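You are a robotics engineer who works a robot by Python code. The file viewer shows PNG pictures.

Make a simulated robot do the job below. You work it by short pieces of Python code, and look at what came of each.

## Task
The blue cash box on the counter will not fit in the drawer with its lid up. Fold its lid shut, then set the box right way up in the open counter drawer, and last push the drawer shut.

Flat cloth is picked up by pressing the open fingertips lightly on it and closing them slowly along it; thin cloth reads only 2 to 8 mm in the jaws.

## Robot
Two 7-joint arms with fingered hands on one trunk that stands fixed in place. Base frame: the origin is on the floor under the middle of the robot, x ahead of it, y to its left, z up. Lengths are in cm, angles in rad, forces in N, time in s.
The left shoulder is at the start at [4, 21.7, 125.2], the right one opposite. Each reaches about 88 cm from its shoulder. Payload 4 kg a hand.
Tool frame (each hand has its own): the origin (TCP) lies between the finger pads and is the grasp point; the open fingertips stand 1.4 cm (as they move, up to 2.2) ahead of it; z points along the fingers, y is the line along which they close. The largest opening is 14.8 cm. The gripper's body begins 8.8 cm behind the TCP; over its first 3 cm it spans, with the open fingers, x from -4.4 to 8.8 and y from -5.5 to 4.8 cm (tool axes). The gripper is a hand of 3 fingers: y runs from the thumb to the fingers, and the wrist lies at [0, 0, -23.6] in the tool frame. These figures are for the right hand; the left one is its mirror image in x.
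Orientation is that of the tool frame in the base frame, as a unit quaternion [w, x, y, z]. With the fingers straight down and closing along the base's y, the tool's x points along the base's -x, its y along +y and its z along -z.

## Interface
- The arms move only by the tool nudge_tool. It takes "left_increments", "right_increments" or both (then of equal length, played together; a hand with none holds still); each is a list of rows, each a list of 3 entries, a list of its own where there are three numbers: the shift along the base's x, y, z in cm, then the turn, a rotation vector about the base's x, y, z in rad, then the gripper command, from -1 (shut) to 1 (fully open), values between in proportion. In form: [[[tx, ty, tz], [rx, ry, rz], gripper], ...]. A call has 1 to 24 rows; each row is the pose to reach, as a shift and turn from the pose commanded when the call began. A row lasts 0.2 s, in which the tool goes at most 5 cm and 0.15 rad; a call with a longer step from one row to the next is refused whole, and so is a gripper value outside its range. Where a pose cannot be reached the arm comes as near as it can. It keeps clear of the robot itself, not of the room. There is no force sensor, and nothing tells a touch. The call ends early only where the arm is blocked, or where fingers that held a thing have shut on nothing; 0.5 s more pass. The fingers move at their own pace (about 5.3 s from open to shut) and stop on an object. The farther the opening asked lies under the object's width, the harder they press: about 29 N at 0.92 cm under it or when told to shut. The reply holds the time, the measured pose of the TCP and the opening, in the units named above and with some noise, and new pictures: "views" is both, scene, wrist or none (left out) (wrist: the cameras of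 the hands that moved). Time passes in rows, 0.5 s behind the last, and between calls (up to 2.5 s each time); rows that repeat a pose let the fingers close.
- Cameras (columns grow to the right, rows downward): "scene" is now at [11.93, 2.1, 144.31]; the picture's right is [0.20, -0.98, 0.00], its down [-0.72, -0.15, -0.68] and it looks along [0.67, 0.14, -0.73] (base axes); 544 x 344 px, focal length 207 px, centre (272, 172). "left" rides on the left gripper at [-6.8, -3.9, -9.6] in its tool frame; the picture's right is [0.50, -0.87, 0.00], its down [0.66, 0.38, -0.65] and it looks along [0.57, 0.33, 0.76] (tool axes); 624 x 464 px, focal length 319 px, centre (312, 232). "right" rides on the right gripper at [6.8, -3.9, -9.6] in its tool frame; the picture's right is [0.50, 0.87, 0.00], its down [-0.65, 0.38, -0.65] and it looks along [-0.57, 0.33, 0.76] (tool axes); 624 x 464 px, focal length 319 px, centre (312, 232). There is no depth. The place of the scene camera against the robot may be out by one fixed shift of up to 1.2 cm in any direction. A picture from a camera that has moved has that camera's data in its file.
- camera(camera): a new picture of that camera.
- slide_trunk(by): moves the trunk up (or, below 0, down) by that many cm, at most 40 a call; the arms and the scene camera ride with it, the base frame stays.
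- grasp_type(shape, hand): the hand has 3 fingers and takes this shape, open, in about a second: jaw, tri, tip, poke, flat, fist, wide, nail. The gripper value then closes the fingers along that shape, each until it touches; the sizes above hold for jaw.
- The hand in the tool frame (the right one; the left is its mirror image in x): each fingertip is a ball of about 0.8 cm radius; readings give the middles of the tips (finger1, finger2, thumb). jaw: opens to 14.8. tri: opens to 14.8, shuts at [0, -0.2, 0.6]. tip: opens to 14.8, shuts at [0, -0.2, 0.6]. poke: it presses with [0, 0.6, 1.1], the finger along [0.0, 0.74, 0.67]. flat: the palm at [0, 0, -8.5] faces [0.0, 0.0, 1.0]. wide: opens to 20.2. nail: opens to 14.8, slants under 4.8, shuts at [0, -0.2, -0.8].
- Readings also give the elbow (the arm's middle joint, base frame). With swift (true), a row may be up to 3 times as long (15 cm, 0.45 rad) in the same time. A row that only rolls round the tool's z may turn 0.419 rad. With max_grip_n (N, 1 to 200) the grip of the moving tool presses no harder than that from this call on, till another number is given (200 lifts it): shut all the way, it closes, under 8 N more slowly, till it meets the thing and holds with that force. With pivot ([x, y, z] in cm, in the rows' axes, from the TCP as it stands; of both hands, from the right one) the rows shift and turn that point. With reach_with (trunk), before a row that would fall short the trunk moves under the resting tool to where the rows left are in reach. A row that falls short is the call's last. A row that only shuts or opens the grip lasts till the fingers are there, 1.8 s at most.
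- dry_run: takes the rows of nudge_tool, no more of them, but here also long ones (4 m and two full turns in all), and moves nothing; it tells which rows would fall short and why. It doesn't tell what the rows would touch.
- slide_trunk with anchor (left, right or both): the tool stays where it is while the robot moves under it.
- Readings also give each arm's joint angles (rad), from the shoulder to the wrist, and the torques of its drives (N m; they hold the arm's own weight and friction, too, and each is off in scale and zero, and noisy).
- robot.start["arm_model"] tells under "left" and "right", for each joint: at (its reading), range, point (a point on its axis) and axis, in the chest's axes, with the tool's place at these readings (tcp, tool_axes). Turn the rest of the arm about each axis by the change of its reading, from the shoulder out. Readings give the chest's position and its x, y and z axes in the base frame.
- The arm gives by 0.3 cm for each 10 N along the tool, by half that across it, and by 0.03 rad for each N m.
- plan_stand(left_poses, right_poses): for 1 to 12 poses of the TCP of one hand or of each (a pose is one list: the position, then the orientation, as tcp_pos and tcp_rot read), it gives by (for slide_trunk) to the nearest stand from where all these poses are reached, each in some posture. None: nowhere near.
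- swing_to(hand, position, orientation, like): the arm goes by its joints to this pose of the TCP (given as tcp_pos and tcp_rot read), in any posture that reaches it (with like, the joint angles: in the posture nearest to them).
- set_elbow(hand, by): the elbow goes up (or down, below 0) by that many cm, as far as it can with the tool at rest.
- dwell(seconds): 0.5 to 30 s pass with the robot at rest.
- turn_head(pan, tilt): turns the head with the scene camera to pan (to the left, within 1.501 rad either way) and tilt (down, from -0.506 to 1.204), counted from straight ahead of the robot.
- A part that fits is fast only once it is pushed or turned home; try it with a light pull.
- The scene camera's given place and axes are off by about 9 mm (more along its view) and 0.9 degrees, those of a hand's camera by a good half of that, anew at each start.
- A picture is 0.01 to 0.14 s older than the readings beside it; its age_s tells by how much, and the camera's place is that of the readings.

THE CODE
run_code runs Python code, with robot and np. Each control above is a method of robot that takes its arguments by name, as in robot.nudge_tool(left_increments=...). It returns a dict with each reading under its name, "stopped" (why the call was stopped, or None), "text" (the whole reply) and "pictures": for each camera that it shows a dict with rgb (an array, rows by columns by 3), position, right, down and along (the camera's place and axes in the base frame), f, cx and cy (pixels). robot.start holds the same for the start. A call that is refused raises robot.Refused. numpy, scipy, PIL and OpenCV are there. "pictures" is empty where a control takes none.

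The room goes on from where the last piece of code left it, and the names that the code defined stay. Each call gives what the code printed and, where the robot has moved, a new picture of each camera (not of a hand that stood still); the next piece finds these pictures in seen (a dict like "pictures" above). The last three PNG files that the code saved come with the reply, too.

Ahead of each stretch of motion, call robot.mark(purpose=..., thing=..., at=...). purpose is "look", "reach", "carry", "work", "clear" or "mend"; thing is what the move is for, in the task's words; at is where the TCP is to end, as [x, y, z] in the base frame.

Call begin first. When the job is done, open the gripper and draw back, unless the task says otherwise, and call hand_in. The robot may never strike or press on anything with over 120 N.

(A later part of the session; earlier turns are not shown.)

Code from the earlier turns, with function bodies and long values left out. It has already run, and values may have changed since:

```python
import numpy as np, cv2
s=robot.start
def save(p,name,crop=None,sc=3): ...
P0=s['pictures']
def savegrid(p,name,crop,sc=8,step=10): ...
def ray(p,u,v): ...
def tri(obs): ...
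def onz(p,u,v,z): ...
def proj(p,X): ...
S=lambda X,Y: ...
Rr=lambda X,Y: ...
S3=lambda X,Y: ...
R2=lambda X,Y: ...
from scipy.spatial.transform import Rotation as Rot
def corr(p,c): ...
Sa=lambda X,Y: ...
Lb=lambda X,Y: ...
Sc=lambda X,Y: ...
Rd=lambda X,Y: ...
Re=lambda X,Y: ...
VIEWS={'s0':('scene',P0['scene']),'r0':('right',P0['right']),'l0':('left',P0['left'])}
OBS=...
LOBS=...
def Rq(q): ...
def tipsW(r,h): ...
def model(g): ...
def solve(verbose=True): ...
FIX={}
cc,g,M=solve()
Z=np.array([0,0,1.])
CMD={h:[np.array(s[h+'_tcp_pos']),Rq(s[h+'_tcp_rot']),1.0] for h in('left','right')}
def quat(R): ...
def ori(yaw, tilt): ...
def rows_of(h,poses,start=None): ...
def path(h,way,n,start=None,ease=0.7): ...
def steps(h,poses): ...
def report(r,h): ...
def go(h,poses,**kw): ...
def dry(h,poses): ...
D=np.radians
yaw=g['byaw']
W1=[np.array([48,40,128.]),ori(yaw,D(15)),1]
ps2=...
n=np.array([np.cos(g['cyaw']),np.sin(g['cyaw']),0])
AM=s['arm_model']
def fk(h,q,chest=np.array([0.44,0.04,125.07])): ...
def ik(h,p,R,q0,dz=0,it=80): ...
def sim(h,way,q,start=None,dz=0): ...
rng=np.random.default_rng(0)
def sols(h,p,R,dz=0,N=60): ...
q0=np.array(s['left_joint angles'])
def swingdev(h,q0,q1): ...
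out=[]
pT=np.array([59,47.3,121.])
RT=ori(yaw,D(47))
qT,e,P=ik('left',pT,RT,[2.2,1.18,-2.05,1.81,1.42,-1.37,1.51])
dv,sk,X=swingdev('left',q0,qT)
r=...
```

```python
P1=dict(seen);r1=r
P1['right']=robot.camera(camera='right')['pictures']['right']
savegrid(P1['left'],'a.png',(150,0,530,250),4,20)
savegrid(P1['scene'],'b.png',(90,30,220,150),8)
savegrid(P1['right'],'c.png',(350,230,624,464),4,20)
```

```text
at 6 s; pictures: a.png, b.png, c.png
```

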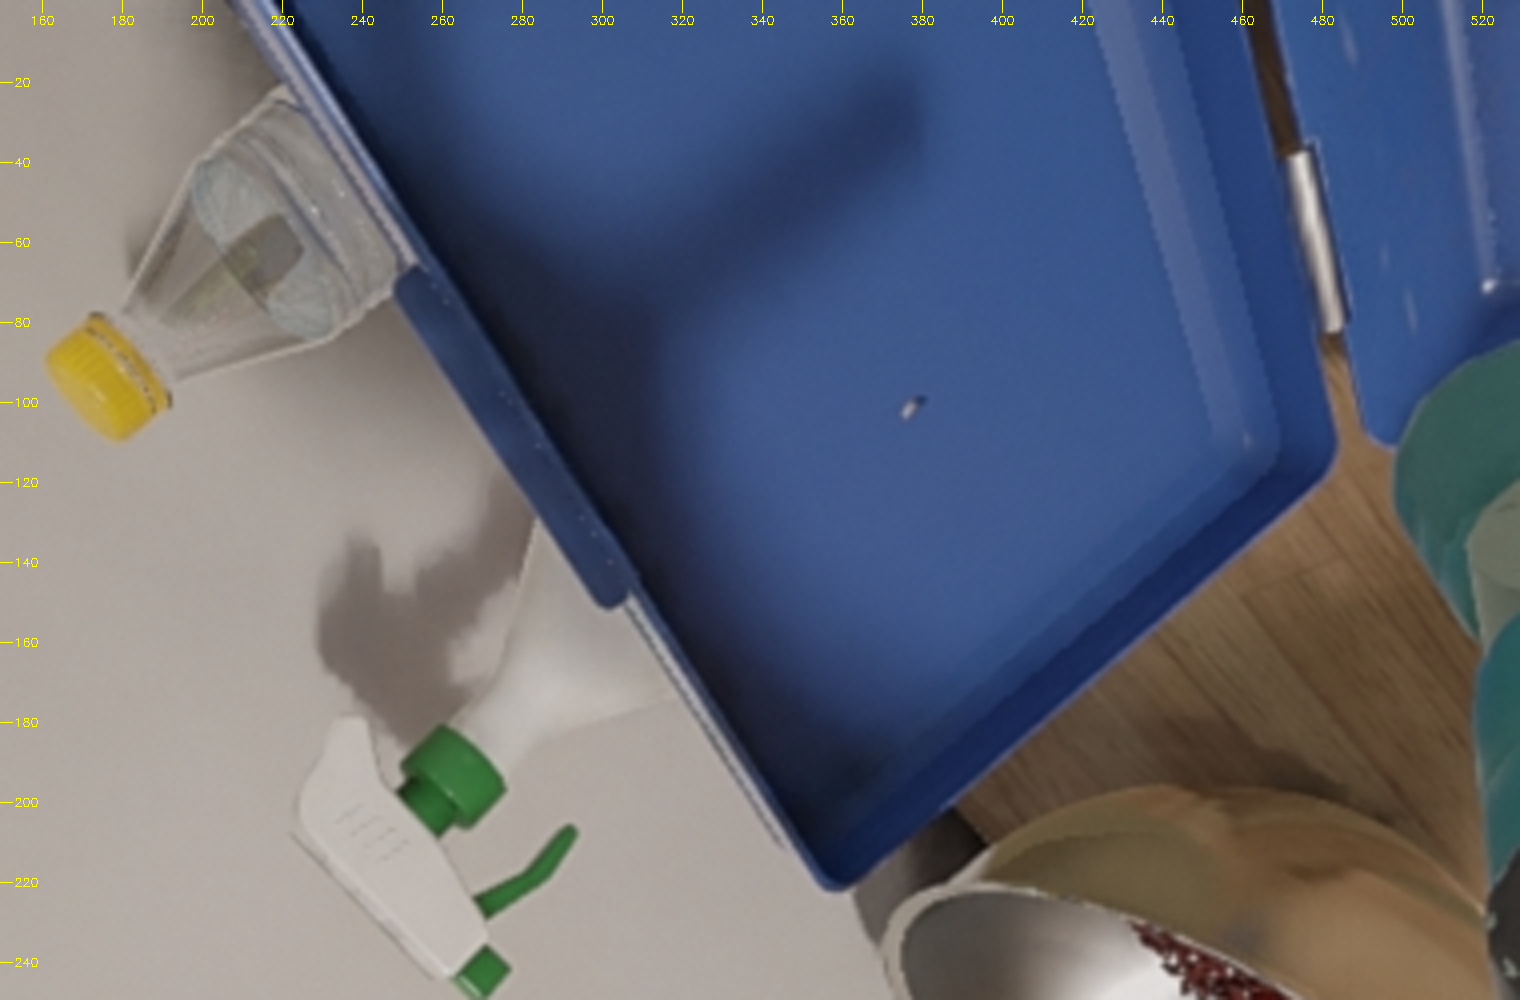

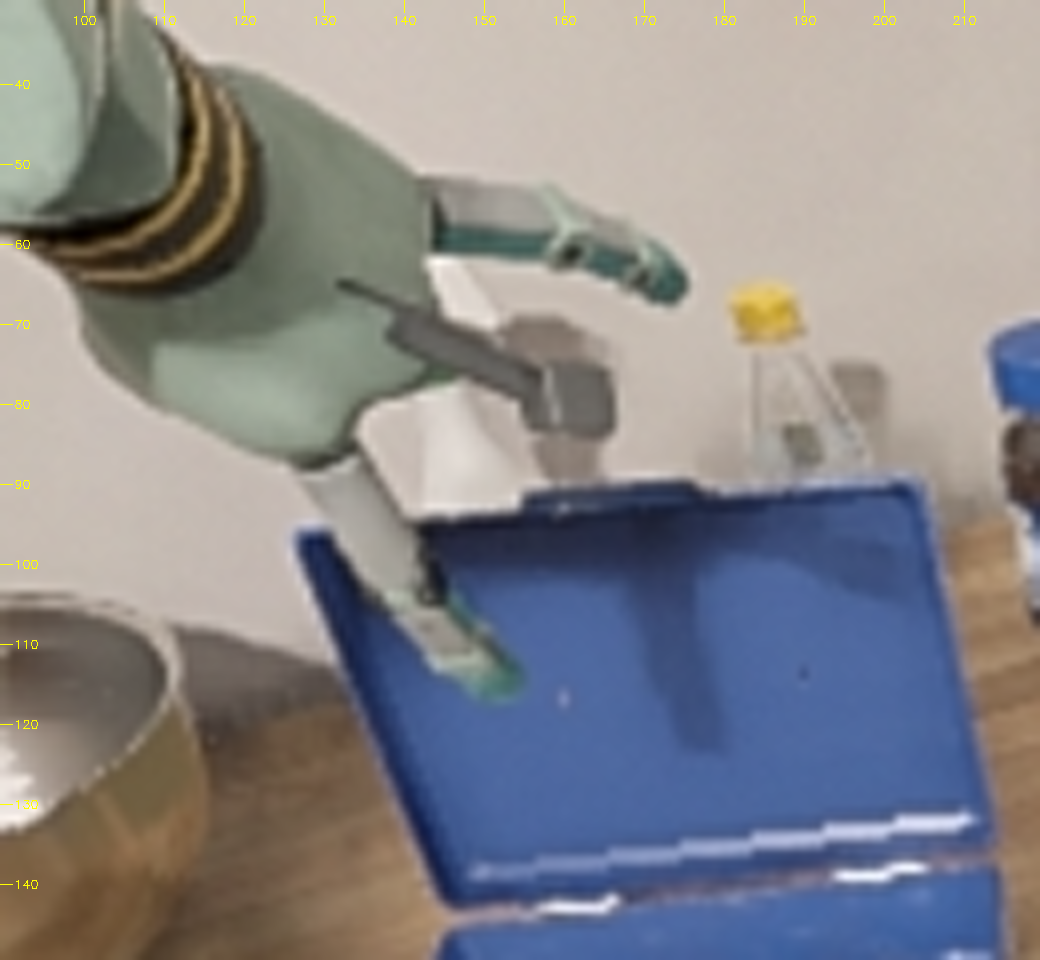

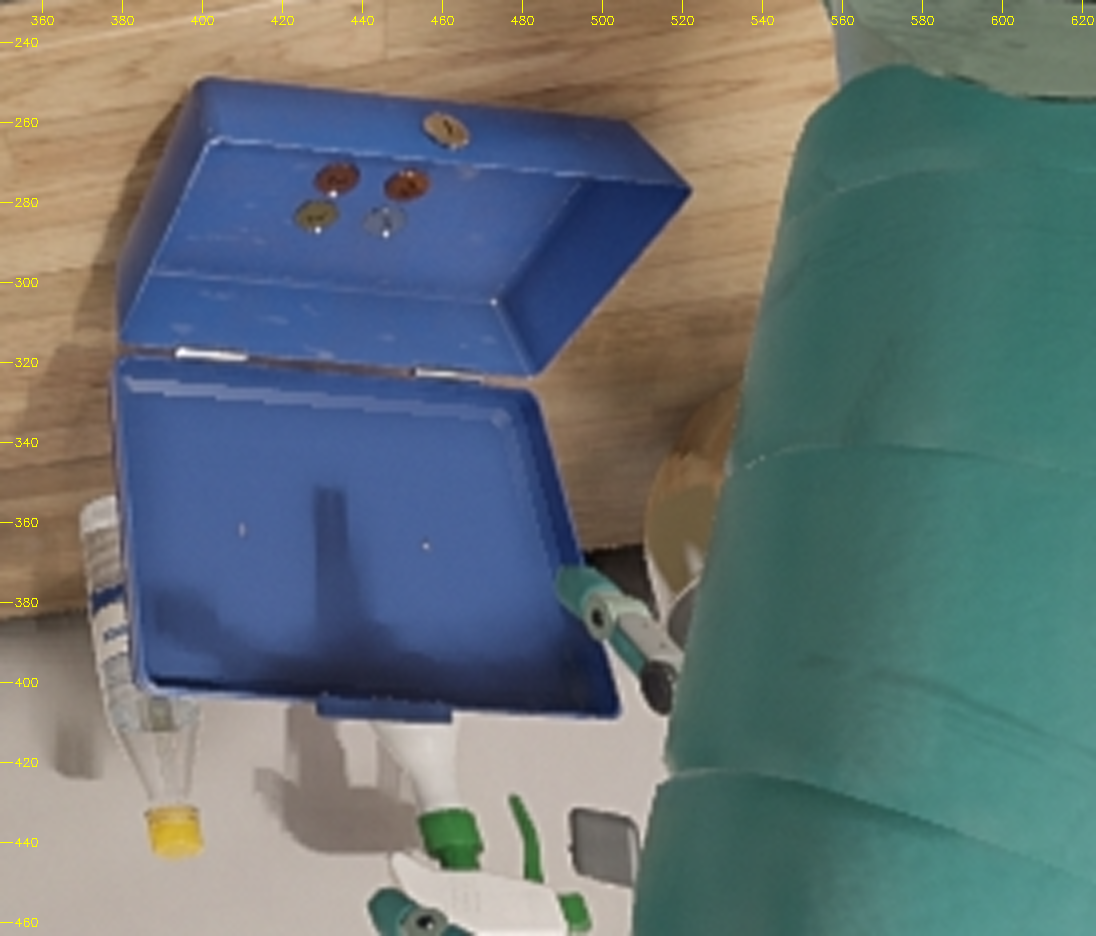

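```python
VIEWS.update(l1=('left',P1['left']),s1=('scene',P1['scene']),r1=('right',P1['right']))
L1=lambda X,Y:(150+X/4,Y/4)
tw=tipsW(r1,'left');FIX.update(f1_1=tw[0],th_1=tw[2])
OBS=[o for o in OBS if o[0][:3] not in('rim','bot','lid','tab','hin')]
OBS+=[('th_1','s1',(153.1,114.4),.7),('f1_1','s1',(174,65.9),.7),('th_1','r1',(492.75,375.5),1.),('f1_1','r1',(446.25,456.25),1.),
('rivL','l1',L1(912,407),.6),('yellowcap','l1',L1(105,378),1),('greencap','l1',L1(455,775),1),
('hingeL','l1',L1(1318,240),1),('hingeL','r0',Rr(678,616),.7),('hingeL','s0',S(470,735),.9),
('hingeR','r0',Rr(265,584),.6),('hingeR','s0',S(848,690),.6),
('tabL','l1',L1(604,610),1.2),('tabL','r0',Rr(686,1230),.7),('tabL','s0',S(404,215),.7),
('tabR','l1',L1(393,288),1.2),('tabR','r0',Rr(452,1218),.7),('tabR','s0',S(618,202),.7)]
LOBS=[o for o in LOBS if not(o[0]=='cedge' and o[2]==Re(500,1072))]
LOBS+=[('eF','s0',S(520,1045),.5),('eF','s0',S(940,997),.5),('eF','r0',Rr(330,211),.5),('eF','r0',Rr(1020,280),.5),('eF','l0',(30+403/5,100/5),.6),('eF','l0',(30+432/5,5/5),.6),
('eL','s0',S(196,1060),.5),('eL','s0',S(298,775),.5),('eL','r0',Rr(1090,316),.5),('eL','r0',Rr(850,600),.5),('eL','l0',(30+110/5,4/5),.5),('eL','l0',(30+350/5,165/5),.5),
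('eR','r0',Rr(250,235),.5),('eR','r0',Rr(125,500),.5),
('eB','s0',S(340,757),.5),('eB','s0',S(970,683),.6),('eB','r0',Rr(130,566),.5),('eB','r0',Rr(800,620),.5),('eB','l1',L1(1272,0),.6),('eB','l1',L1(1360,420),.6),
('bF','s0',S(340,1173),.5),('bF','s0',S(960,1085),.5),('bF','r0',Rr(290,100),.5),('bF','r0',Rr(950,168),.5),('bF','l0',(30+482/5,8/5),1),
('bR','r0',Rr(215,135),.6),('bR','r0',Rr(110,390),.7),
('lT','s0',S(160,263),.6),('lT','s0',S(850,202),.6),('lT','r0',Rr(200,1172),.6),('lT','r0',Rr(930,1209),.6),('lT','l1',L1(275,0),1),('lT','l1',L1(810,862),1),
('lL','s0',S(130,320),.5),('lL','s0',S(285,700),.5),('lL','r0',Rr(848,690),.5),('lL','r0',Rr(972,1170),.5),('lL','l1',L1(880,866),.6),('lL','l1',L1(1300,505),.6),
('lR','r0',Rr(104,650),.7),('lR','r0',Rr(140,1120),.7),
('lB','l1',L1(1245,0),.6),('lB','l1',L1(1332,410),.6),('lB','r0',Rr(790,641),.5),('lB','r0',Rr(140,586),.5)]
model0=model
G0=dict(g);G0.update(ho=0.3,hz=0.1,W=17.3,H=5.8)
def model(g):
    M,Ln,n,t=model0(g)
    a=np.array([np.cos(g['byaw']),np.sin(g['byaw']),0]);b=np.array([-a[1],a[0],0])
    hc=(M['rimBL']+M['rimBR'])/2+a*g['ho']+Z*g['hz'];d=-a*np.cos(g['ang'])+Z*np.sin(g['ang'])
    M['hinge']=hc;M['lidTL']=hc+b*g['L']/2+d*g['Wl'];M['lidTR']=hc-b*g['L']/2+d*g['Wl']
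    Ln.update(eF=(M['rimFL'],b),eB=(M['rimBL'],b),eL=(M['rimFL'],a),eR=(M['rimFR'],a),bF=(M['botFL'],b),bR=(M['botFR'],a),lT=(M['lidTL'],b),lL=(M['lidTL'],d),lR=(M['lidTR'],d),lB=(hc+d*g['ho'],b))
    return M,Ln,n,t
def ex1(g,M,n,t):
    a=np.array([np.cos(g['byaw']),np.sin(g['byaw']),0]);b=np.array([-a[1],a[0],0]);r=[(g['Wl']-g['W']-g['ho'])/.2,(g['hz']-.1)/.15]
    for k in('hingeL','hingeR'):r+=[(M[k]-M['hinge'])@a/.1,(M[k]-M['hinge'])[2]/.1]
    for k in('hinge','riv','tab'):r+=[((M[k+'L']+M[k+'R'])/2-M['hinge'])@b/.1,(M[k+'L']-M[k+'R'])@a/.1,(M[k+'L']-M[k+'R'])[2]/.1]
    return r
EXTRA=[ex1]
cc,g,M=solve()
```

```text
cost 39.58790680519823 332 170
[('cedge', 's0', np.float64(-2.314814590487849)), ('ftopI', 'r0', np.float64(3.5199390983864887)), ('bF', 'l0', np.float64(3.38046752437495))]
scene [-1.36 -0.69  0.36] [ 0.45 -0.54 -0.01]
right [0.36 0.01 0.39] [ 0.19  0.05 -0.12]
left [ 0.27  0.02 -0.1 ] [-0.03  0.39 -0.05]
{'bx': (57.325, 0.22), 'by': (46.431, 0.23), 'byaw': (0.388, 0.01), 'zc': (91.722, 0.35), 'L': (24.837, 0.21), 'W': (16.646, 0.16), 'H': (4.607, 0.11), 'Wl': (16.937, 0.17), 'ang': (1.833, 0.01), 'cyaw': (0.783, 0.0), 'ce': (57.584, 0.23), 'ct': (4.203, 0.13), 'df': (26.671, 0.32), 'ft': (1.777, 0.09), 'dl': (-17.52, 0.3), 'dr': (-84.16, 0.99), 'fzt': (87.13, 0.69), 'fzb': (73.391, 0.93), 'dzs': (84.038, 0.72), 'dzf': (76.459, 0.83), 'dli': (-21.759, 0.31), 'dri': (-79.919, 0.93), 'door': (61.575, 0.43), 'wall': (-89.799, 0.52), 'ho': (0.252, 0.05), 'hz': (0.19, 0.11)}
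rimFL [44.92 54.78 96.33] nt 70.5 7.1
rimBL [60.33 61.08 96.33] nt 85.8 0.7
botFL [44.92 54.78 91.87] nt 70.5 7.1
lidTL [ 64.62  62.83 112.88] nt 90.1 -1.1
rimFR [54.32 31.79 96.33] nt 60.9 -15.8
rimBR [69.73 38.09 96.33] nt 76.3 -22.2
botFR [54.32 31.79 91.87] nt 60.9 -15.8
lidTR [ 74.02  39.84 112.88] nt 80.6 -24.0
fTLo [31.26  6.4  87.13] nt 26.7 -17.5
fTLi [32.52  7.65 87.13] nt 28.4 -17.5
fBLo [31.26  6.4  73.39] nt 26.7 -17.5
fTRo [ 78.28 -40.83  87.13] nt 26.7 -84.2
fTRi [ 79.54 -39.58  87.13] nt 28.4 -84.2
hinge [65.26 49.68 96.52] nt 81.3 -10.8
f1_1 [ 64.63  41.82 123.62] nt 75.3 -16.0
th_1 [ 54.31  45.33 114.7 ] nt 70.5 -6.2
ccorner [101.4  -20.36  91.68] nt 57.5 -86.0
coin1 [54.71 47.11 92.11] nt 72.0 -5.2
coin2 [56.31 43.5  92.1 ] nt 70.6 -8.9
coin3 [59.06 44.59 92.09] nt 73.3 -10.1
coin4 [57.57 48.27 92.11] nt 74.9 -6.4
gap1 [20.25 66.92 16.57] nt 61.6 33.1
gap2 [55.77 31.22 16.55] nt 61.6 -17.2
greencap [ 82.04  69.18 112.62] nt 106.9 -8.9
hingeL [62.54 56.03 96.47] nt 83.9 -4.4
hingeR [67.81 43.28 96.49] nt 78.6 -17.2
k1 [21.72 62.09 74.8 ] nt 59.2 28.7
k2 [15.12 68.69 74.8 ] nt 59.2 38.0
kettleknob [114.77  22.98 114.21] nt 97.5 -64.7
knob [ 53.04 -18.91  80.08] nt 24.2 -50.8
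knobbase [ 54.77 -17.25  80.08] nt 26.6 -50.9
lock [49.27 43.05 94.52] nt 65.3 -4.2
plank [28.56 53.26 91.7 ] nt 57.8 17.6
rivL [ 67.84  56.32 104.17] nt 87.8 -7.9
rivR [ 71.74  46.7  104.13] nt 83.8 -17.5
spg [31.86 74.38 94.46] nt 75.1 30.2
spgb [31.95 74.16 91.72] nt 75.0 30.0
spoon [81.98 28.23 90.94] nt 78.0 -37.8
spoonend [72.48 18.6  92.07] nt 64.5 -38.0
spotA [30.71 56.44 76.04] nt 61.6 18.3
spotB [33.2  53.96 81.04] nt 61.6 14.8
spotC [17.75 64.52 91.67] nt 58.1 33.2
spotD [21.77 63.41 91.67] nt 60.2 29.6
tabL [ 68.78  54.8  113.41] nt 87.4 -9.7
tabR [ 71.38  48.44 113.41] nt 84.8 -16.0
yellowcap [ 92.08  56.64 111.81] nt 105.2 -24.8
at 6 s; pictures: none, as the robot has not moved
```

```python
yaw=g['byaw'];a=np.array([np.cos(yaw),np.sin(yaw),0]);b=np.array([-a[1],a[0],0]);Hg=M['hinge'].copy()
rho=lambda gr:0.8+7.4*(gr+1)/2
def lidpt(th,r_,m_): return Hg+r_*(-a*np.cos(D(th))+Z*np.sin(D(th)))+m_*(a*np.sin(D(th))+Z*np.cos(D(th)))
def byF(F,tl,gr):
    R=ori(yaw,D(tl));return [F-R.apply([0,rho(gr)/2,0.6]),R,gr]
def byT(T,tl,gr):
    R=ori(yaw,D(tl));return [T-R.apply([0,-rho(gr),0.6]),R,gr]
def foldpose(th,s_,off,tl,gr): return byF(lidpt(th,16.9,2.8)+ori(yaw,D(tl)).apply([0,off,s_]),tl,gr)
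A1=foldpose(105,-3,4,37,0.85);A2=foldpose(105,3.1,2.3,34,0.75)
ps=path('left',[A1,A2],10);print(steps('left',ps))
fold=[foldpose(105,3.0,1.1,34,0.68),foldpose(95,2.7,1.1,33,0.5),foldpose(85,2.5,1.1,33,0.3),foldpose(73,2.3,1.1,34,0.1),foldpose(60,2.2,1.1,36,0.0)]
dry('left',ps+fold)
robot.mark(purpose='reach',thing='lid of the blue cash box',at=A2[0].tolist())
r=go('left',ps)
```

```text
(np.float64(2.540623440947285), 0.03441230535825175)
every row is in reach
left fingertips at the last pose, as now bent (base frame): [[65.8, 42.2, 112.5], [60.4, 55.4, 112.5], [53.9, 45.0, 105.3]]
stopped None clock 9.1 chest [0.52, 0.2, 125.09]
left tcp [72.06, 52.46, 109.36] cmd [ 72.08  52.47 109.3 ] rot err [0.0, -0.0, 0.0] w 12.92
 tips [[-6.34, 3.6, 0.58], [6.31, 3.59, 0.59], [0.03, -7.25, 0.58]] 
 q [1.756, 0.789, -1.857, 0.853, 1.812, -1.182, 0.843] 
 tau [16.85, -0.72, 5.98, -0.5, -0.19, 0.43, -0.09] elbow [31.27, 45.6, 129.51]
at 9 s; pictures: scene, left
```

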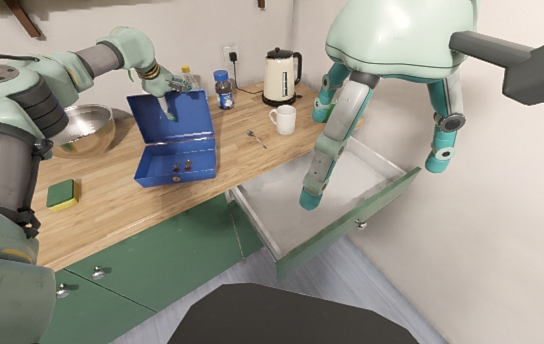

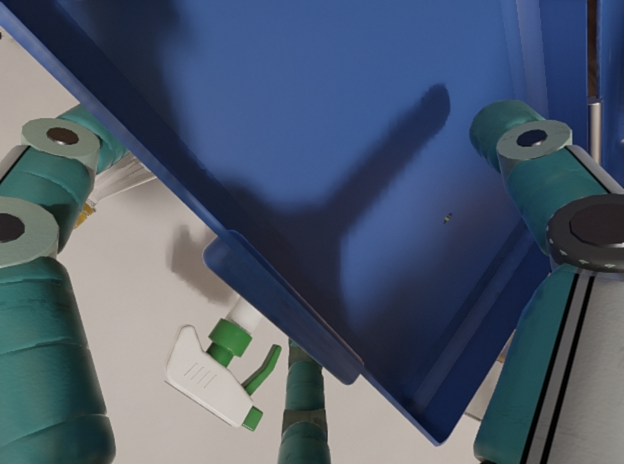

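```python
P2=dict(seen);r2=r
lc=corr(P2['left'],cc['left'])
for k in('rivL','tabL','tabR','lidTL'):print(k,proj(lc,M[k]))
ps=path('left',fold,14);print(steps('left',ps))
robot.mark(purpose='work',thing='lid of the blue cash box',at=fold[-1][0].tolist())
r=go('left',ps)
pr=robot.camera(camera='right')['pictures']['right']
savegrid(pr,'c.png',(350,230,624,464),4,20)
```

```text
rivL [444.43 217.8 ]
tabL [341.94 380.9 ]
tabR [202.84 257.97]
lidTL [440.49 448.3 ]
(np.float64(1.347920983242414), 0.010377574814672995)
stopped None clock 12.4 chest [0.48, 0.23, 125.11]
left tcp [59.73, 47.38, 110.59] cmd [ 59.69  47.4  110.58] rot err [-0.0, 0.005, 0.001] w 7.55
 tips [[-3.93, 2.17, 0.63], [3.74, 2.21, 0.59], [0.05, -4.72, 0.62]] 
 q [1.997, 1.127, -2.005, 1.707, 1.583, -1.36, 1.447] 
 tau [12.42, -3.76, 8.39, -0.75, -0.53, 0.15, -0.05] elbow [21.22, 53.6, 131.5]
at 12 s; pictures: scene, left, c.png
```

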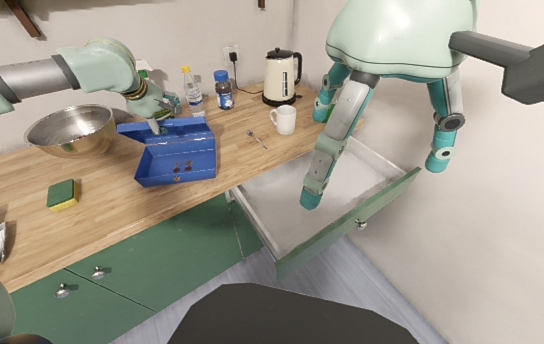

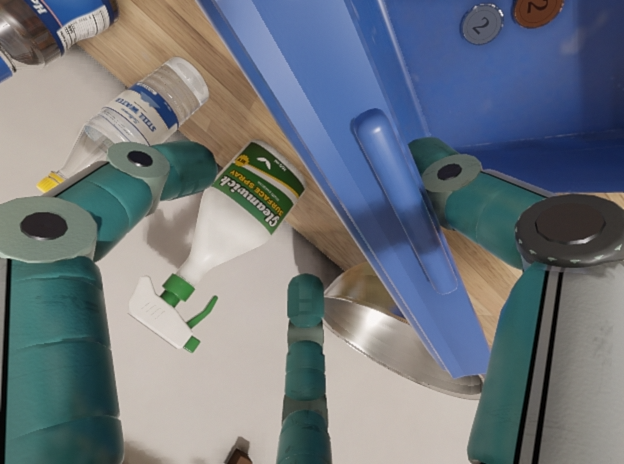

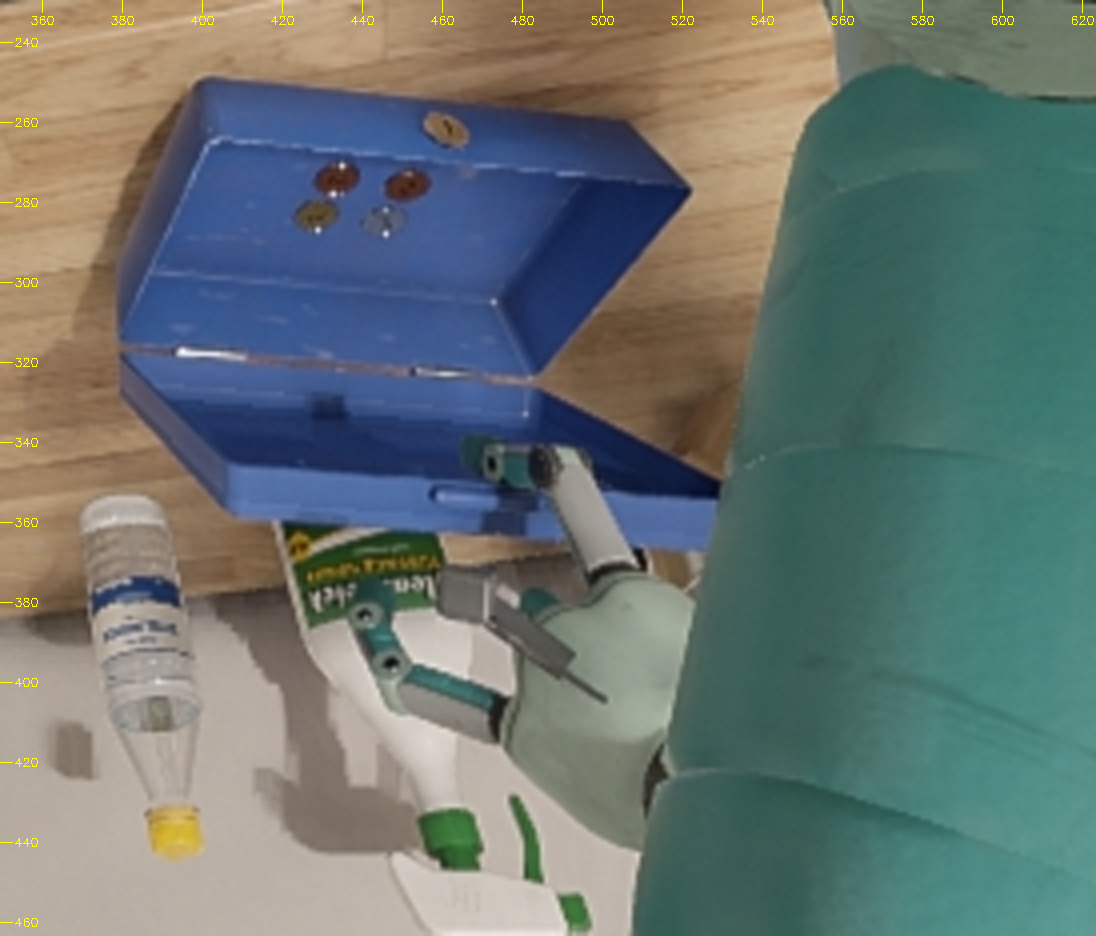

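```python
P3=dict(seen);r3=r
T0=tipsW(r,'left')[2];print((T0-Hg)@a,(T0-Hg)[2])
az=lambda u,w:Hg+a*u+Z*w
way=[byT(az(-13.4,6.4),40,0.4),byT(az(-14.9,3.2),44,0.8),byT(az(-17.3,1.7),45,1),byT(az(-18.8,0.9),45,1),byT(az(-21,0.9),45,1)]
ps=path('left',way,18,ease=0.5);print(steps('left',ps));dry('left',ps)
for p,R,gr in ps[::2]:
    T=p+R.apply([0,-rho(gr),.6])-Hg;print(round(T@a,1),round(T[2],1),round(gr,2),end=' | ')
robot.mark(purpose='work',thing='lid of the blue cash box',at=way[-1][0].tolist())
r=go('left',ps)
pr=robot.camera(camera='right')['pictures']['right']
savegrid(pr,'c.png',(350,210,570,400),5,20)
```

```text
-9.459791446719864 10.811989949339761
(np.float64(0.9289912949724319), 0.027075918898197358)
every row is in reach
left fingertips at the last pose, as now bent (base frame): [[54.1, 40.9, 104.8], [51.2, 48.0, 104.8], [48.1, 42.7, 99.9]]
-9.8 10.6 0.04 | -11.0 9.5 0.14 | -12.3 8.0 0.26 | -13.5 6.3 0.42 | -14.6 3.7 0.72 | -16.3 2.3 0.92 | -18.1 1.2 1.0 | -19.4 0.9 1.0 | -20.6 0.9 1.0 | stopped None clock 16.4 chest [0.48, 0.19, 125.07]
left tcp [50.7, 43.77, 103.64] cmd [ 50.8   43.76 103.64] rot err [-0.004, 0.001, 0.001] w 14.79
 tips [[-7.08, 4.13, 0.63], [7.05, 4.09, 0.6], [-0.05, -8.23, 0.6]] 
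 q [1.843, 1.323, -2.061, 2.215, 1.086, -1.428, 1.934] 
 tau [8.27, -2.76, 7.82, 1.11, -0.44, -0.08, -0.01] elbow [15.67, 56.15, 126.88]
at 16 s; pictures: scene, left, c.png
```

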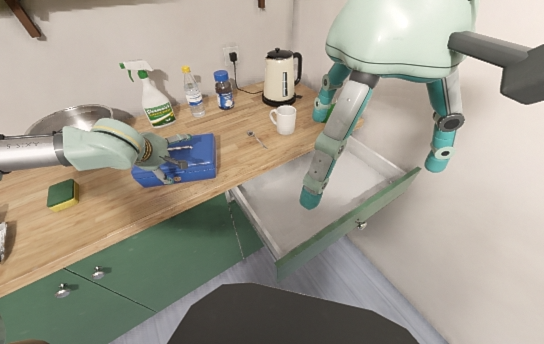

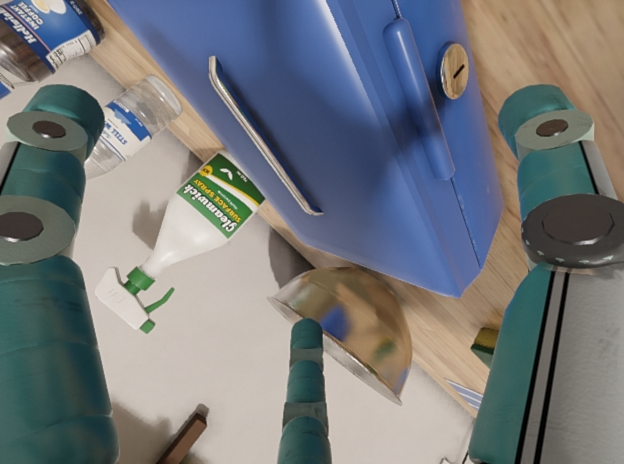

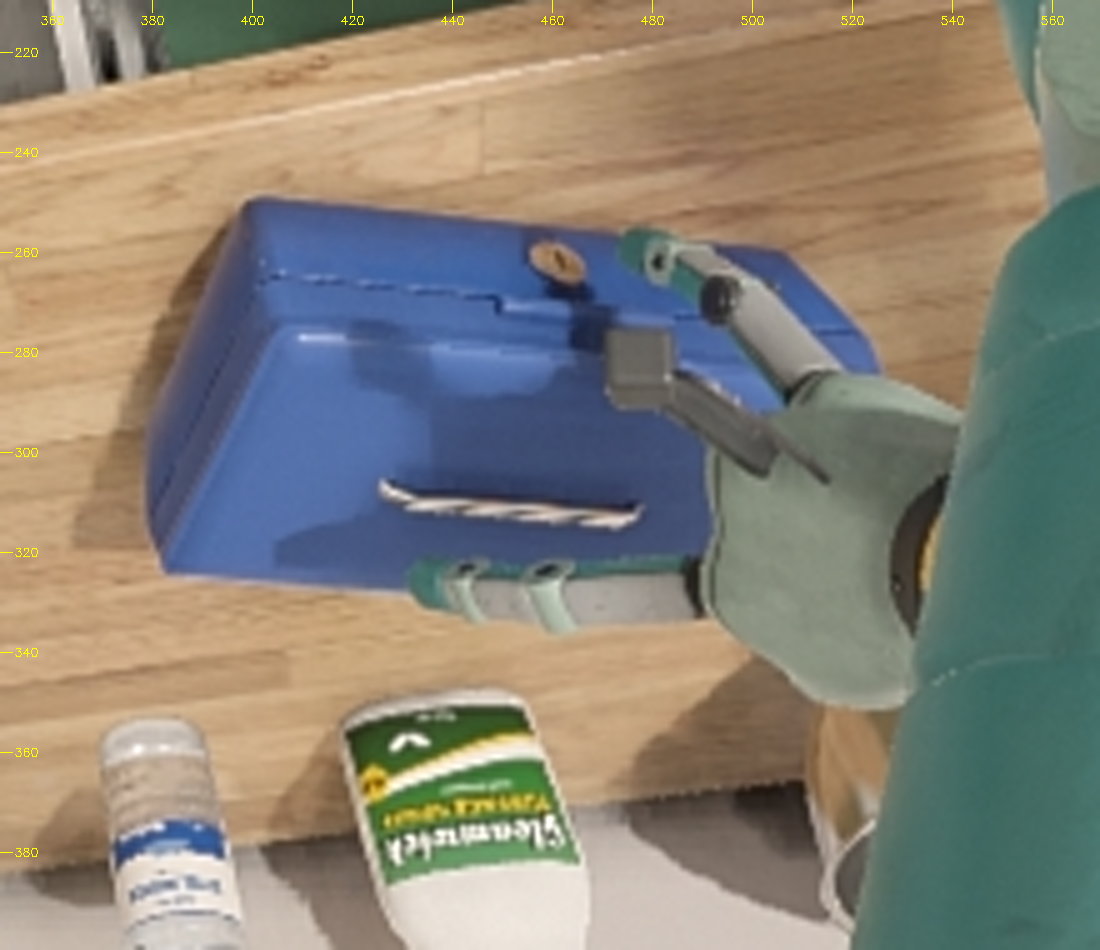

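```python
P4=dict(seen);P4['right']=pr;r4=r
savegrid(P4['left'],'a.png',(180,30,360,240),6,10)
savegrid(P4['left'],'b.png',(300,0,530,310),4,20)
savegrid(P4['scene'],'c.png',(115,110,235,200),10)
```

```text
at 16 s; pictures: a.png, b.png, c.png
```

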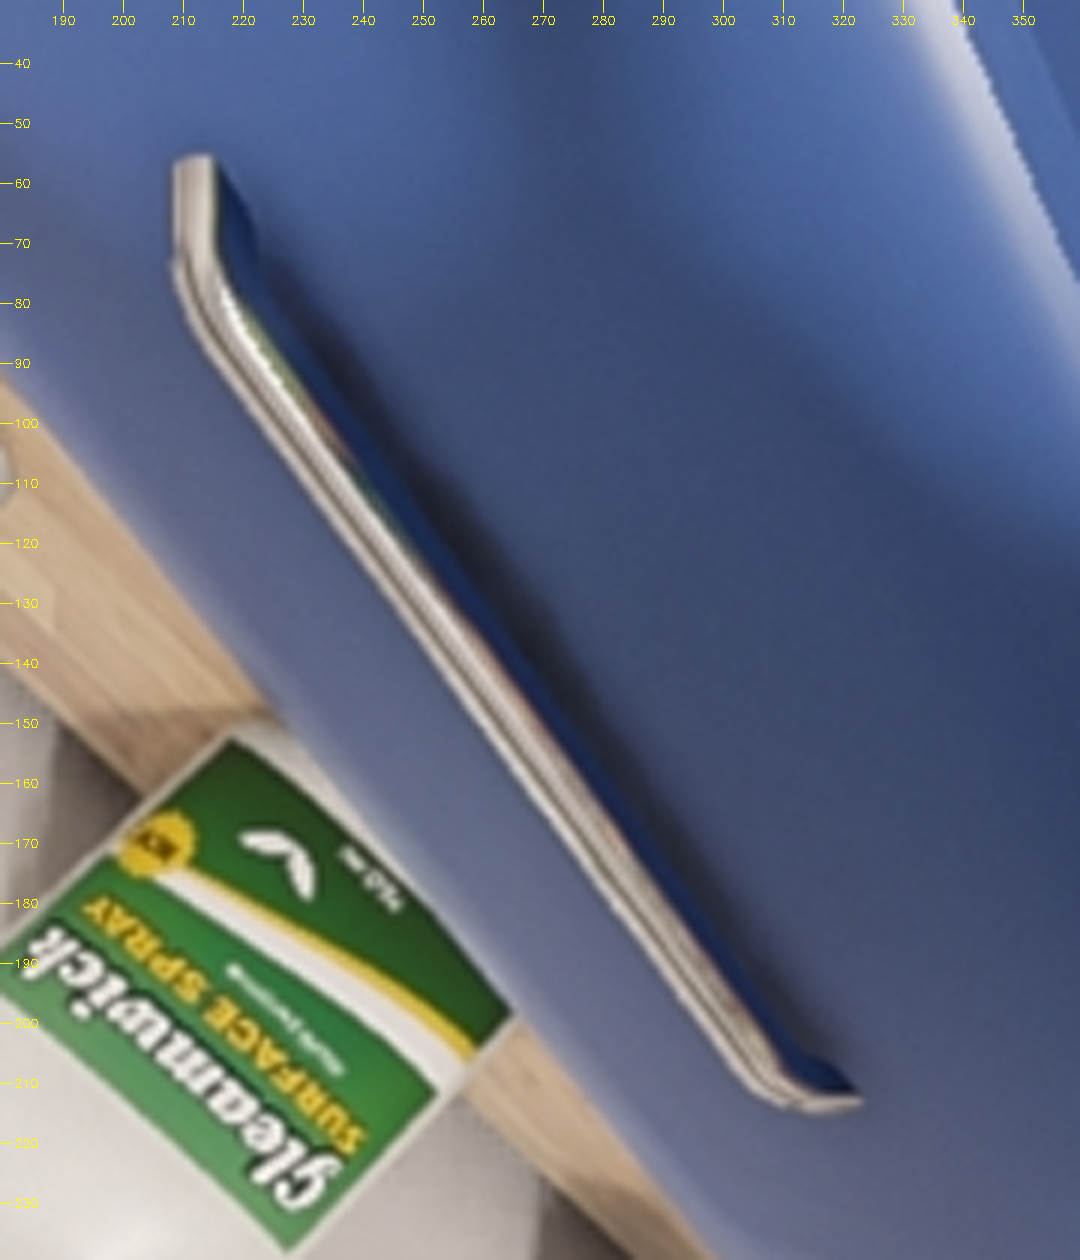

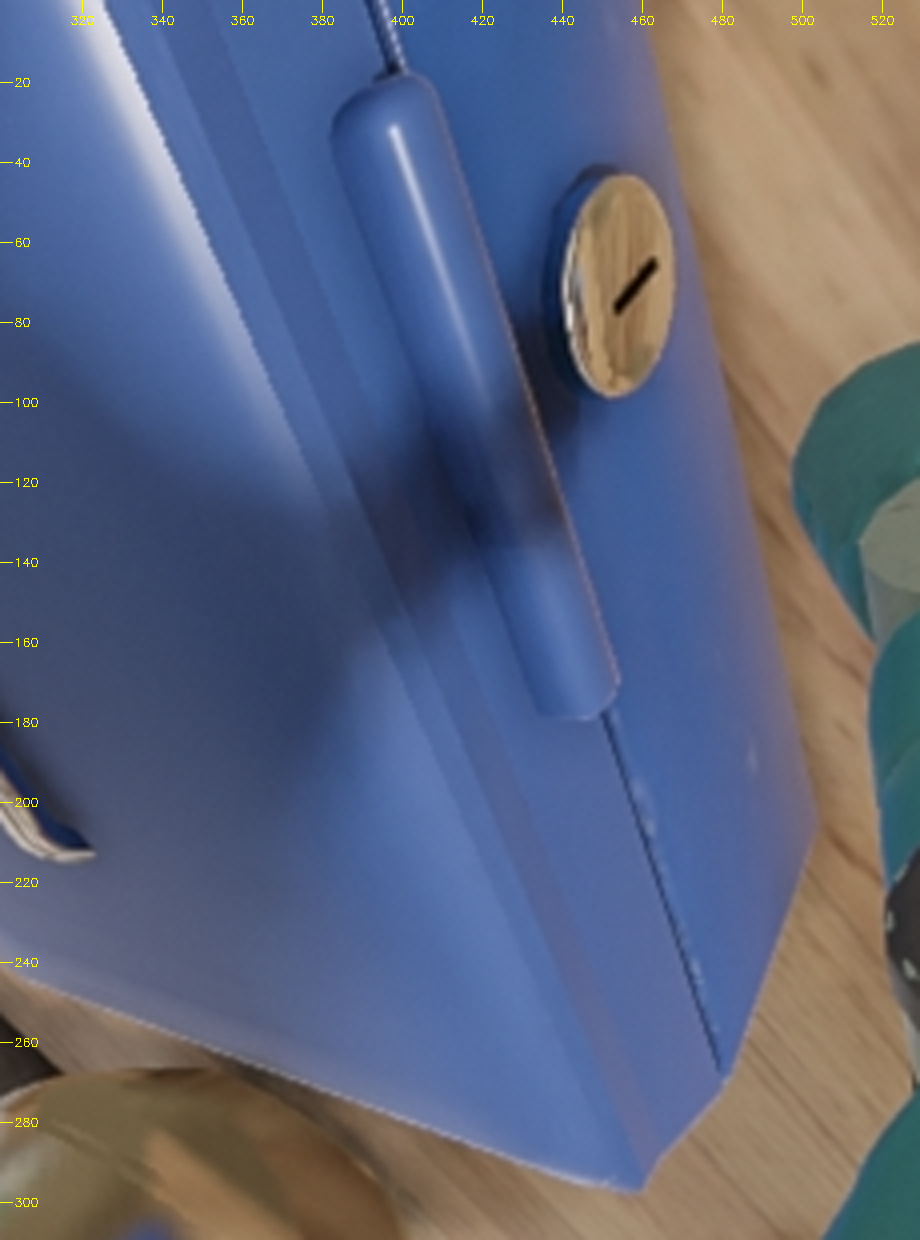

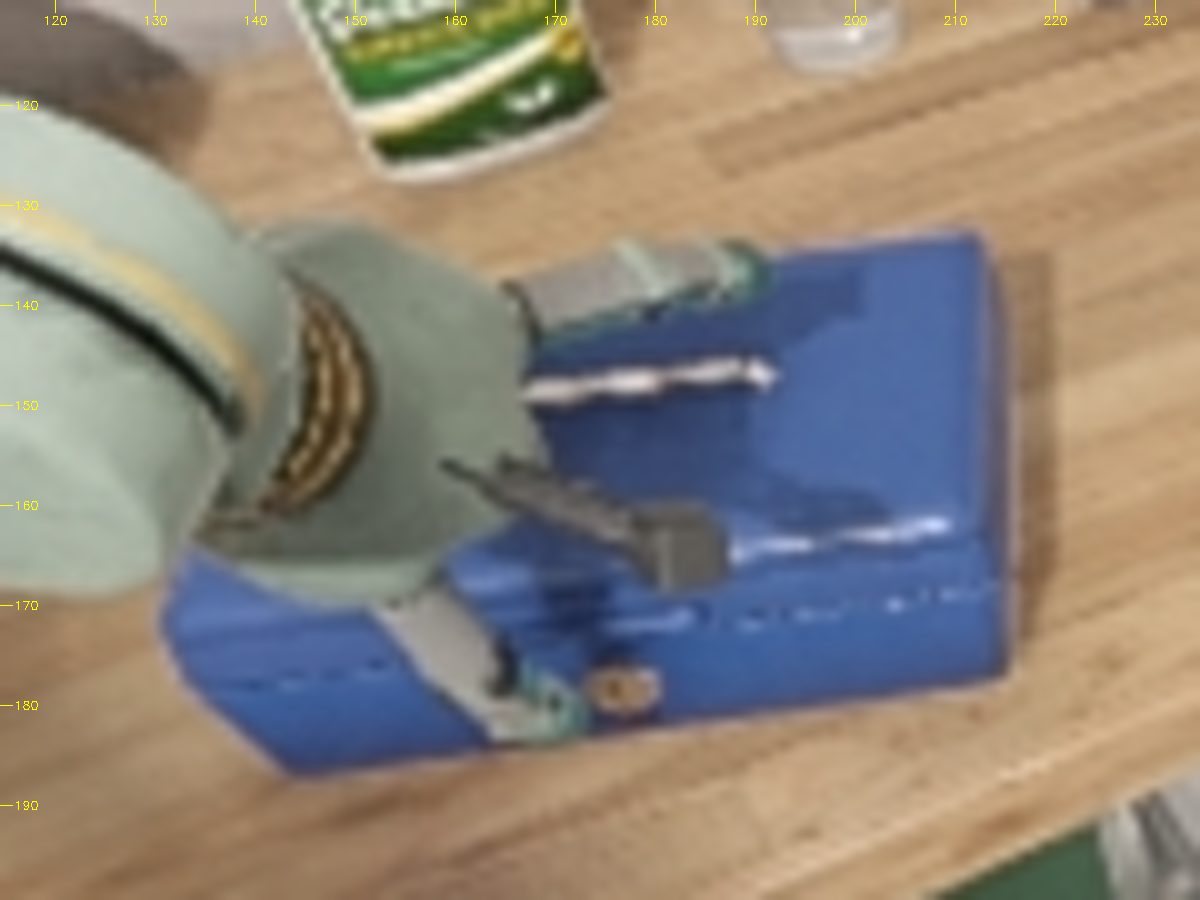

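```python
VIEWS.update(l2=('left',P2['left']),l3=('left',P3['left']),l4=('left',P4['left']),r4=('right',P4['right']),s4=('scene',P4['scene']))
L4=lambda X,Y:(300+X/4,Y/4);L4a=lambda X,Y:(180+X/6,30+Y/6);R4=lambda X,Y:(350+X/5,210+Y/5);S4=lambda X,Y:(115+X/10,110+Y/10)
tw=tipsW(r4,'left');FIX.update(f1_4=tw[0],th_4=tw[2])
OBS+=[('rivL','l2',(448,218),.8),('coin4','l3',(482.5,24),1),('lock','l4',L4(620,286),1),
('th_4','r4',R4(640,250),1),('f1_4','r4',R4(430,582),1),('th_4','s4',S4(560,712),.9),('f1_4','s4',S4(742,272),.9),
('hdlR','l4',L4a(196,156),1.5),('hdlR','r4',R4(382,484),.8),('hdlR','s4',S4(775,380),.8),('hdlL','l4',L4a(850,1100),1.5),('hdlL','r4',R4(640,508),.8)]
LOBS=[o for o in LOBS if not(o[0]=='bF' and o[1]=='l0')]
LOBS+=[('eF','l4',L4(380,0),1),('eF','l4',L4(608,715),.8),('eF','l4',L4(721,1065),.8),('bF','l4',L4(647,0),1),('bF','l4',L4(815,800),1),('eL','l4',L4(728,1080),2)]
G0=dict(g)
cc,g,M=solve()
def toolpt(p,r,h,uv,xoff):
    o,d=ray(p,*uv);R=Rq(r[h+'_tcp_rot']);o=R.inv().apply(o-r[h+'_tcp_pos']);d=R.inv().apply(d)
    return o+d*(xoff-o[0])/d[0]
sc=corr(P0['scene'],cc['scene']);rc=corr(P0['right'],cc['right'])
for nm,u1,u2 in(('pip',S3(1352,372),R2(20,528)),('dip',S3(1333,459),R2(97,278))):
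    X,e=tri([(sc,*u1),(rc,*u2)]);print(nm,Rq(s['right_tcp_rot']).inv().apply(X-s['right_tcp_pos']),e)
for nm,P_,r_,uvs in(('open',P4,r4,[(577,226),(553,127)]),('half',P3,r3,[(574,220),(449,172)])):
    for uv in uvs:print(nm,toolpt(corr(P_['left'],cc['left']),r_,'left',uv,-1.1))
```

```text
cost 42.17997817858965 391 206
[('cedge', 's0', np.float64(-2.320232388224814)), ('ftopI', 'r0', np.float64(3.520991275310434))]
scene [-1.24 -0.65  0.47] [ 0.46 -0.6  -0.1 ]
right [ 0.23 -0.03  0.49] [ 0.19  0.09 -0.22]
left [ 0.19 -0.03 -0.1 ] [0.07 0.55 0.  ]
{'bx': (57.369, 0.16), 'by': (46.434, 0.17), 'byaw': (0.39, 0.0), 'zc': (91.609, 0.22), 'L': (24.875, 0.14), 'W': (16.663, 0.11), 'H': (4.514, 0.08), 'Wl': (16.977, 0.13), 'ang': (1.835, 0.01), 'cyaw': (0.785, 0.0), 'ce': (57.549, 0.2), 'ct': (4.212, 0.13), 'df': (26.626, 0.27), 'ft': (1.776, 0.09), 'dl': (-17.699, 0.26), 'dr': (-84.377, 0.86), 'fzt': (87.021, 0.62), 'fzb': (73.259, 0.85), 'dzs': (83.925, 0.65), 'dzf': (76.345, 0.75), 'dli': (-21.941, 0.27), 'dri': (-80.133, 0.81), 'door': (61.51, 0.39), 'wall': (-89.968, 0.49), 'ho': (0.239, 0.05), 'hz': (0.232, 0.12)}
rimFL [44.94 54.77 96.12] nt 70.5 7.0
rimBL [60.35 61.11 96.12] nt 85.9 0.6
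botFL [44.94 54.77 91.76] nt 70.5 7.0
lidTL [ 64.67  62.88 112.74] nt 90.2 -1.2
rimFR [54.39 31.76 96.12] nt 60.9 -16.0
rimBR [69.8  38.1  96.12] nt 76.3 -22.4
botFR [54.39 31.76 91.76] nt 60.9 -16.0
lidTR [ 74.13  39.88 112.74] nt 80.6 -24.2
fTLo [31.35  6.3  87.02] nt 26.6 -17.7
fTLi [32.6   7.55 87.02] nt 28.4 -17.7
fBLo [31.35  6.3  73.26] nt 26.6 -17.7
fTRo [ 78.47 -40.87  87.02] nt 26.6 -84.4
fTRi [ 79.73 -39.62  87.02] nt 28.4 -84.4
hinge [65.3  49.69 96.36] nt 81.3 -11.0
f1_1 [ 64.63  41.82 123.62] nt 75.3 -16.1
th_1 [ 54.31  45.33 114.7 ] nt 70.5 -6.3
f1_4 [ 56.5   38.51 106.14] nt 67.2 -12.7
th_4 [45.72 41.65 97.41] nt 61.8 -2.9
ccorner [101.56 -20.35  91.56] nt 57.5 -86.2
coin1 [54.72 47.05 92.  ] nt 72.0 -5.4
coin2 [56.33 43.45 91.98] nt 70.6 -9.1
coin3 [59.08 44.53 91.98] nt 73.3 -10.3
coin4 [57.7  48.41 91.88] nt 75.0 -6.5
gap1 [20.24 66.75 16.47] nt 61.5 32.9
gap2 [55.81 31.14 16.45] nt 61.5 -17.4
greencap [ 81.96  69.09 112.51] nt 106.8 -9.0
hdlL [55.12 51.53 99.26] nt 75.4 -2.5
hdlR [59.09 40.98 99.46] nt 70.8 -12.8
hingeL [62.56 56.04 96.3 ] nt 83.9 -4.6
hingeR [67.86 43.28 96.33] nt 78.6 -17.3
k1 [21.72 61.96 74.67] nt 59.2 28.5
k2 [15.11 68.55 74.67] nt 59.1 37.8
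kettleknob [114.85  23.03 114.1 ] nt 97.5 -64.9
knob [ 53.18 -18.99  79.95] nt 24.2 -51.0
knobbase [ 54.9  -17.33  79.95] nt 26.6 -51.1
lock [49.24 42.85 94.52] nt 65.1 -4.5
plank [28.58 53.18 91.59] nt 57.8 17.4
rivL [ 67.8   56.26 104.09] nt 87.7 -8.1
rivR [ 71.72  46.65 104.04] nt 83.7 -17.7
spg [31.85 74.32 94.3 ] nt 75.1 30.1
spgb [31.93 74.05 91.61] nt 74.9 29.8
spoon [82.04 28.22 90.82] nt 78.0 -38.0
spoonend [72.56 18.58 91.96] nt 64.5 -38.1
spotA [30.71 56.31 75.95] nt 61.5 18.1
spotB [33.2  53.83 80.94] nt 61.5 14.6
spotC [17.75 64.41 91.55] nt 58.1 33.0
spotD [21.77 63.31 91.55] nt 60.1 29.4
tabL [ 68.85  54.84 113.27] nt 87.5 -9.9
tabR [ 71.47  48.47 113.28] nt 84.8 -16.2
yellowcap [ 92.04  56.62 111.68] nt 105.1 -25.0
pip [ 1.3  -6.39 -5.13] [0.09, 0.09]
dip [ 1.21 -7.63 -2.1 ] [0.1, 0.1]
open [-1.1  -6.42 -5.13]
open [-1.1  -7.6  -2.14]
half [-1.1  -6.48 -5.3 ]
half [-1.1  -5.16 -2.51]
at 16 s; pictures: none, as the robot has not moved
```

```python
n=np.array([np.cos(g['cyaw']),np.sin(g['cyaw']),0]);t=np.array([-n[1],n[0],0])
C0=np.array([g['bx'],g['by'],g['zc']]);Y0=g['byaw'];BL,BW,BH=g['L'],g['W'],7.6
Rz=lambda x:Rot.from_rotvec([0,0,x]);Rx=lambda x:Rot.from_rotvec([x,0,0]);Ry=lambda x:Rot.from_rotvec([0,x,0])
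GL=0.78
def tips_tool(h,gr):
    r_=rho(gr);sx=1 if h=='right' else -1
    return np.array([[sx*.866*r_,r_/2,.6],[-sx*.866*r_,r_/2,.6],[0,-r_,.6]])
# poses in the box frame (x to the hinge, y to the left end, origin under its middle)
def gripL(gap,dz=0,tilt=41,lean=7,da=-0.3):
    R=Ry(-D(lean))*Rx(-D(tilt))*ori(D(-30),0);T=tips_tool('left',GL)
    return np.array([da,BL/2+0.9+gap,2.15+dz])-R.apply((T[1]+T[2])/2),R,GL
def gripR(gap,dz=0,h=35,pitch=21,roll=0,da=0):
    R=ori(D(h),D(90-pitch))*Rz(D(-120+roll));T=tips_tool('right',1)
    return np.array([da,-BL/2-0.9-gap,1.8+dz])-R.apply(T[0]),R,1.0
def W(c,y,P): return [c+Rz(y).apply(P[0]),Rz(y)*P[1],P[2]]
def spheres(h,pose):
    p,R,gr=pose;out=[];sx=1 if h=='right' else -1
    for T in tips_tool(h,gr):
        u=np.r_[T[:2],0]/rho(gr)
        out+=[(T,1.0),(u*(7.6-(8.2-rho(gr))*.65)-Z*2.1,1.4),(u*6.4-Z*5.1,1.7),(u*5-Z*7.5,1.6)]
    out+=[(-Z*12,5.2),(-Z*15,4.6),(-Z*18,3.8),(-Z*21,4.6),(-Z*23.6,5.5),(np.array([sx*7.3,-4.2,-10.5]),2.2)]
    return [(p+R.apply(x),r_) for x,r_ in out]
def boxd(x,lo,hi): return np.linalg.norm(np.maximum(0,np.maximum(np.array(lo)-x,x-np.array(hi))))
def clear(h,pose):
    O={'front':([g['df'],g['dr'],g['fzb']],[g['df']+g['ft'],g['dl'],g['fzt']]),'lside':([g['df'],g['dli'],70],[70,g['dli']+1.5,g['dzs']]),'rside':([g['df'],g['dri']-1.5,70],[70,g['dri'],g['dzs']]),'counter':([g['ce'],-87,g['zc']-4.2],[125,200,g['zc']])}
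    return {k:round(min(boxd(np.array([x@n,x@t,x[2]]),*v)-r_ for x,r_ in spheres(h,pose)),1).item() for k,v in O.items()}
for h,P in(('left',gripL(0)),('right',gripR(0))):
    print(h,P[0]+P[1].apply(tips_tool(h,P[2])))
SH={'left':np.array([4.05,21.7,125.2]),'right':np.array([4.05,-21.6,125.2])}
def wd(h,pose,dz): return round(float(np.linalg.norm(pose[0]-pose[1].apply(Z)*23.6-SH[h]-Z*dz)),1)
for dz in(-12,-15,-18):
    print('dz',dz,'pick',wd('left',W(C0,Y0,gripL(0)),dz),wd('left',W(C0,Y0,gripL(1.5,2)),dz),wd('right',W(C0,Y0,gripR(0)),dz))
for yy,tt,hh,pp in((35,-44,35,21),(40,-44,30,28),(45,-43,25,28),(40,-43,28,30),(38,-43,30,30),(35,-43,35,28)):
    c=n*44+t*tt+Z*g['dzf'];PL=W(c,D(yy),gripL(0));PR=W(c,D(yy),gripR(0,h=hh,pitch=pp))
    print(yy,tt,hh,pp,wd('left',PL,-15),wd('right',PR,-15),clear('left',PL),clear('right',PR))
for h,P in(('left',gripL(0)),('right',gripR(0))):
    w=W(C0,Y0,P);print(h,w[0],(w[1]*CMD[h][1].inv()).magnitude())
    for q,m,e in sols(h,w[0],w[1],-15,30):print('  ',q,'m %.2f'%m,e)
```

```text
left [[-1.19  4.98  9.36]
 [ 6.05 13.34  2.93]
 [-6.65 13.34  1.37]]
right [[ -0.   -13.34   1.8 ]
 [ -0.46  -4.99  13.28]
 [  7.68 -16.63  13.28]]
dz -12 pick 63.0 63.8 61.9
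dz -15 pick 63.1 64.0 61.8
dz -18 pick 63.4 64.3 61.8
35 -44 35 21 42.2 61.7 {'front': 7.8, 'lside': 2.0, 'rside': 40.3, 'counter': 5.4} {'front': 0.6, 'lside': 26.5, 'rside': 10.6, 'counter': 7.9}
40 -44 30 28 40.7 62.4 {'front': 6.5, 'lside': 2.0, 'rside': 40.2, 'counter': 6.6} {'front': 3.3, 'lside': 26.0, 'rside': 11.0, 'counter': 5.5}
45 -43 25 28 38.7 62.5 {'front': 5.4, 'lside': 1.6, 'rside': 41.1, 'counter': 7.9} {'front': 4.1, 'lside': 25.0, 'rside': 11.9, 'counter': 4.3}
40 -43 28 30 40.0 61.2 {'front': 6.5, 'lside': 1.4, 'rside': 41.2, 'counter': 6.6} {'front': 3.8, 'lside': 24.9, 'rside': 12.3, 'counter': 5.3}
38 -43 30 30 40.6 60.9 {'front': 7.0, 'lside': 1.3, 'rside': 41.3, 'counter': 6.1} {'front': 3.4, 'lside': 24.8, 'rside': 12.4, 'counter': 5.7}
35 -43 35 28 41.5 60.9 {'front': 7.8, 'lside': 1.2, 'rside': 41.3, 'counter': 5.4} {'front': 2.5, 'lside': 24.8, 'rside': 12.1, 'counter': 6.6}
left [52.61 56.31 96.61] 0.9673009959886404
   [ 1.33  1.04 -0.59  0.6   2.47 -2.35  0.3 ] m 0.39 [ 23.89  52.26 107.99]
   [ 1.55  1.12 -1.28  0.6   2.77 -2.08  0.09] m 0.09 [ 22.54  53.16 110.79]
   [ 1.66  0.61  1.56  0.6   0.18 -2.77 -0.01] m 0.09 [ 32.16  44.86 112.87]
   [ 1.78  0.62  1.86  0.6  -0.45 -2.47 -0.31] m 0.39 [ 31.59  45.14 115.28]
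   [ 2.    1.04 -2.55  0.6  -2.79 -1.83 -0.27] m 0.01 [ 23.09  52.22 116.34]
   [-1.08  2.18  0.2   0.6  -2.46 -1.82 -0.39] m 0.08 [ 24.27  51.1  117.88]
   [ 1.99  0.74  2.5   0.6  -1.47 -2.04 -0.54] m 0.07 [ 28.61  47.37 118.61]
   [-1.15  2.41 -0.64  0.6  -1.47 -2.04 -0.54] m 0.00 [ 28.62  47.37 118.62]
   [1.26 0.89 0.08 0.6  2.86 2.82 1.25] m 0.00 [ 26.69  50.05 106.13]
   [ 1.44  1.1  -0.99  0.6  -2.03  2.18  1.79] m 0.57 [ 22.95  52.92 109.57]
   [1.65 0.61 1.53 0.6  0.9  2.8  0.68] m 0.06 [ 32.18  44.86 112.7 ]
   [-1.15  2.09  0.64  0.6  -0.85  1.83  1.73] m 0.00 [ 22.96  52.36 116.09]
   [ 2.    1.04 -2.54  0.6  -0.81  1.83  1.72] m 0.02 [ 23.06  52.25 116.29]
   [-1.08  2.18  0.22  0.6  -0.48  1.82  1.61] m 0.08 [ 24.18  51.18 117.83]
right [ 63.72  36.1  101.28] 1.8698682709428773
   [ 1.36 -0.4  -1.09  0.77  1.1  -0.7  -1.81] m 0.00 [ 36.2   -5.04 104.79]
   [ 1.58 -0.36 -1.63  0.77  1.39 -0.41 -1.62] m 0.05 [ 37.21  -6.22 110.46]
   [ 1.75 -0.4  -2.03  0.77  1.68 -0.17 -1.59] m 0.00 [ 36.38  -5.16 114.69]
   [ 1.36 -0.4  -1.09  0.77 -2.4   0.7   0.97] m 0.00 [ 36.2   -5.04 104.8 ]
at 16 s; pictures: none, as the robot has not moved
```

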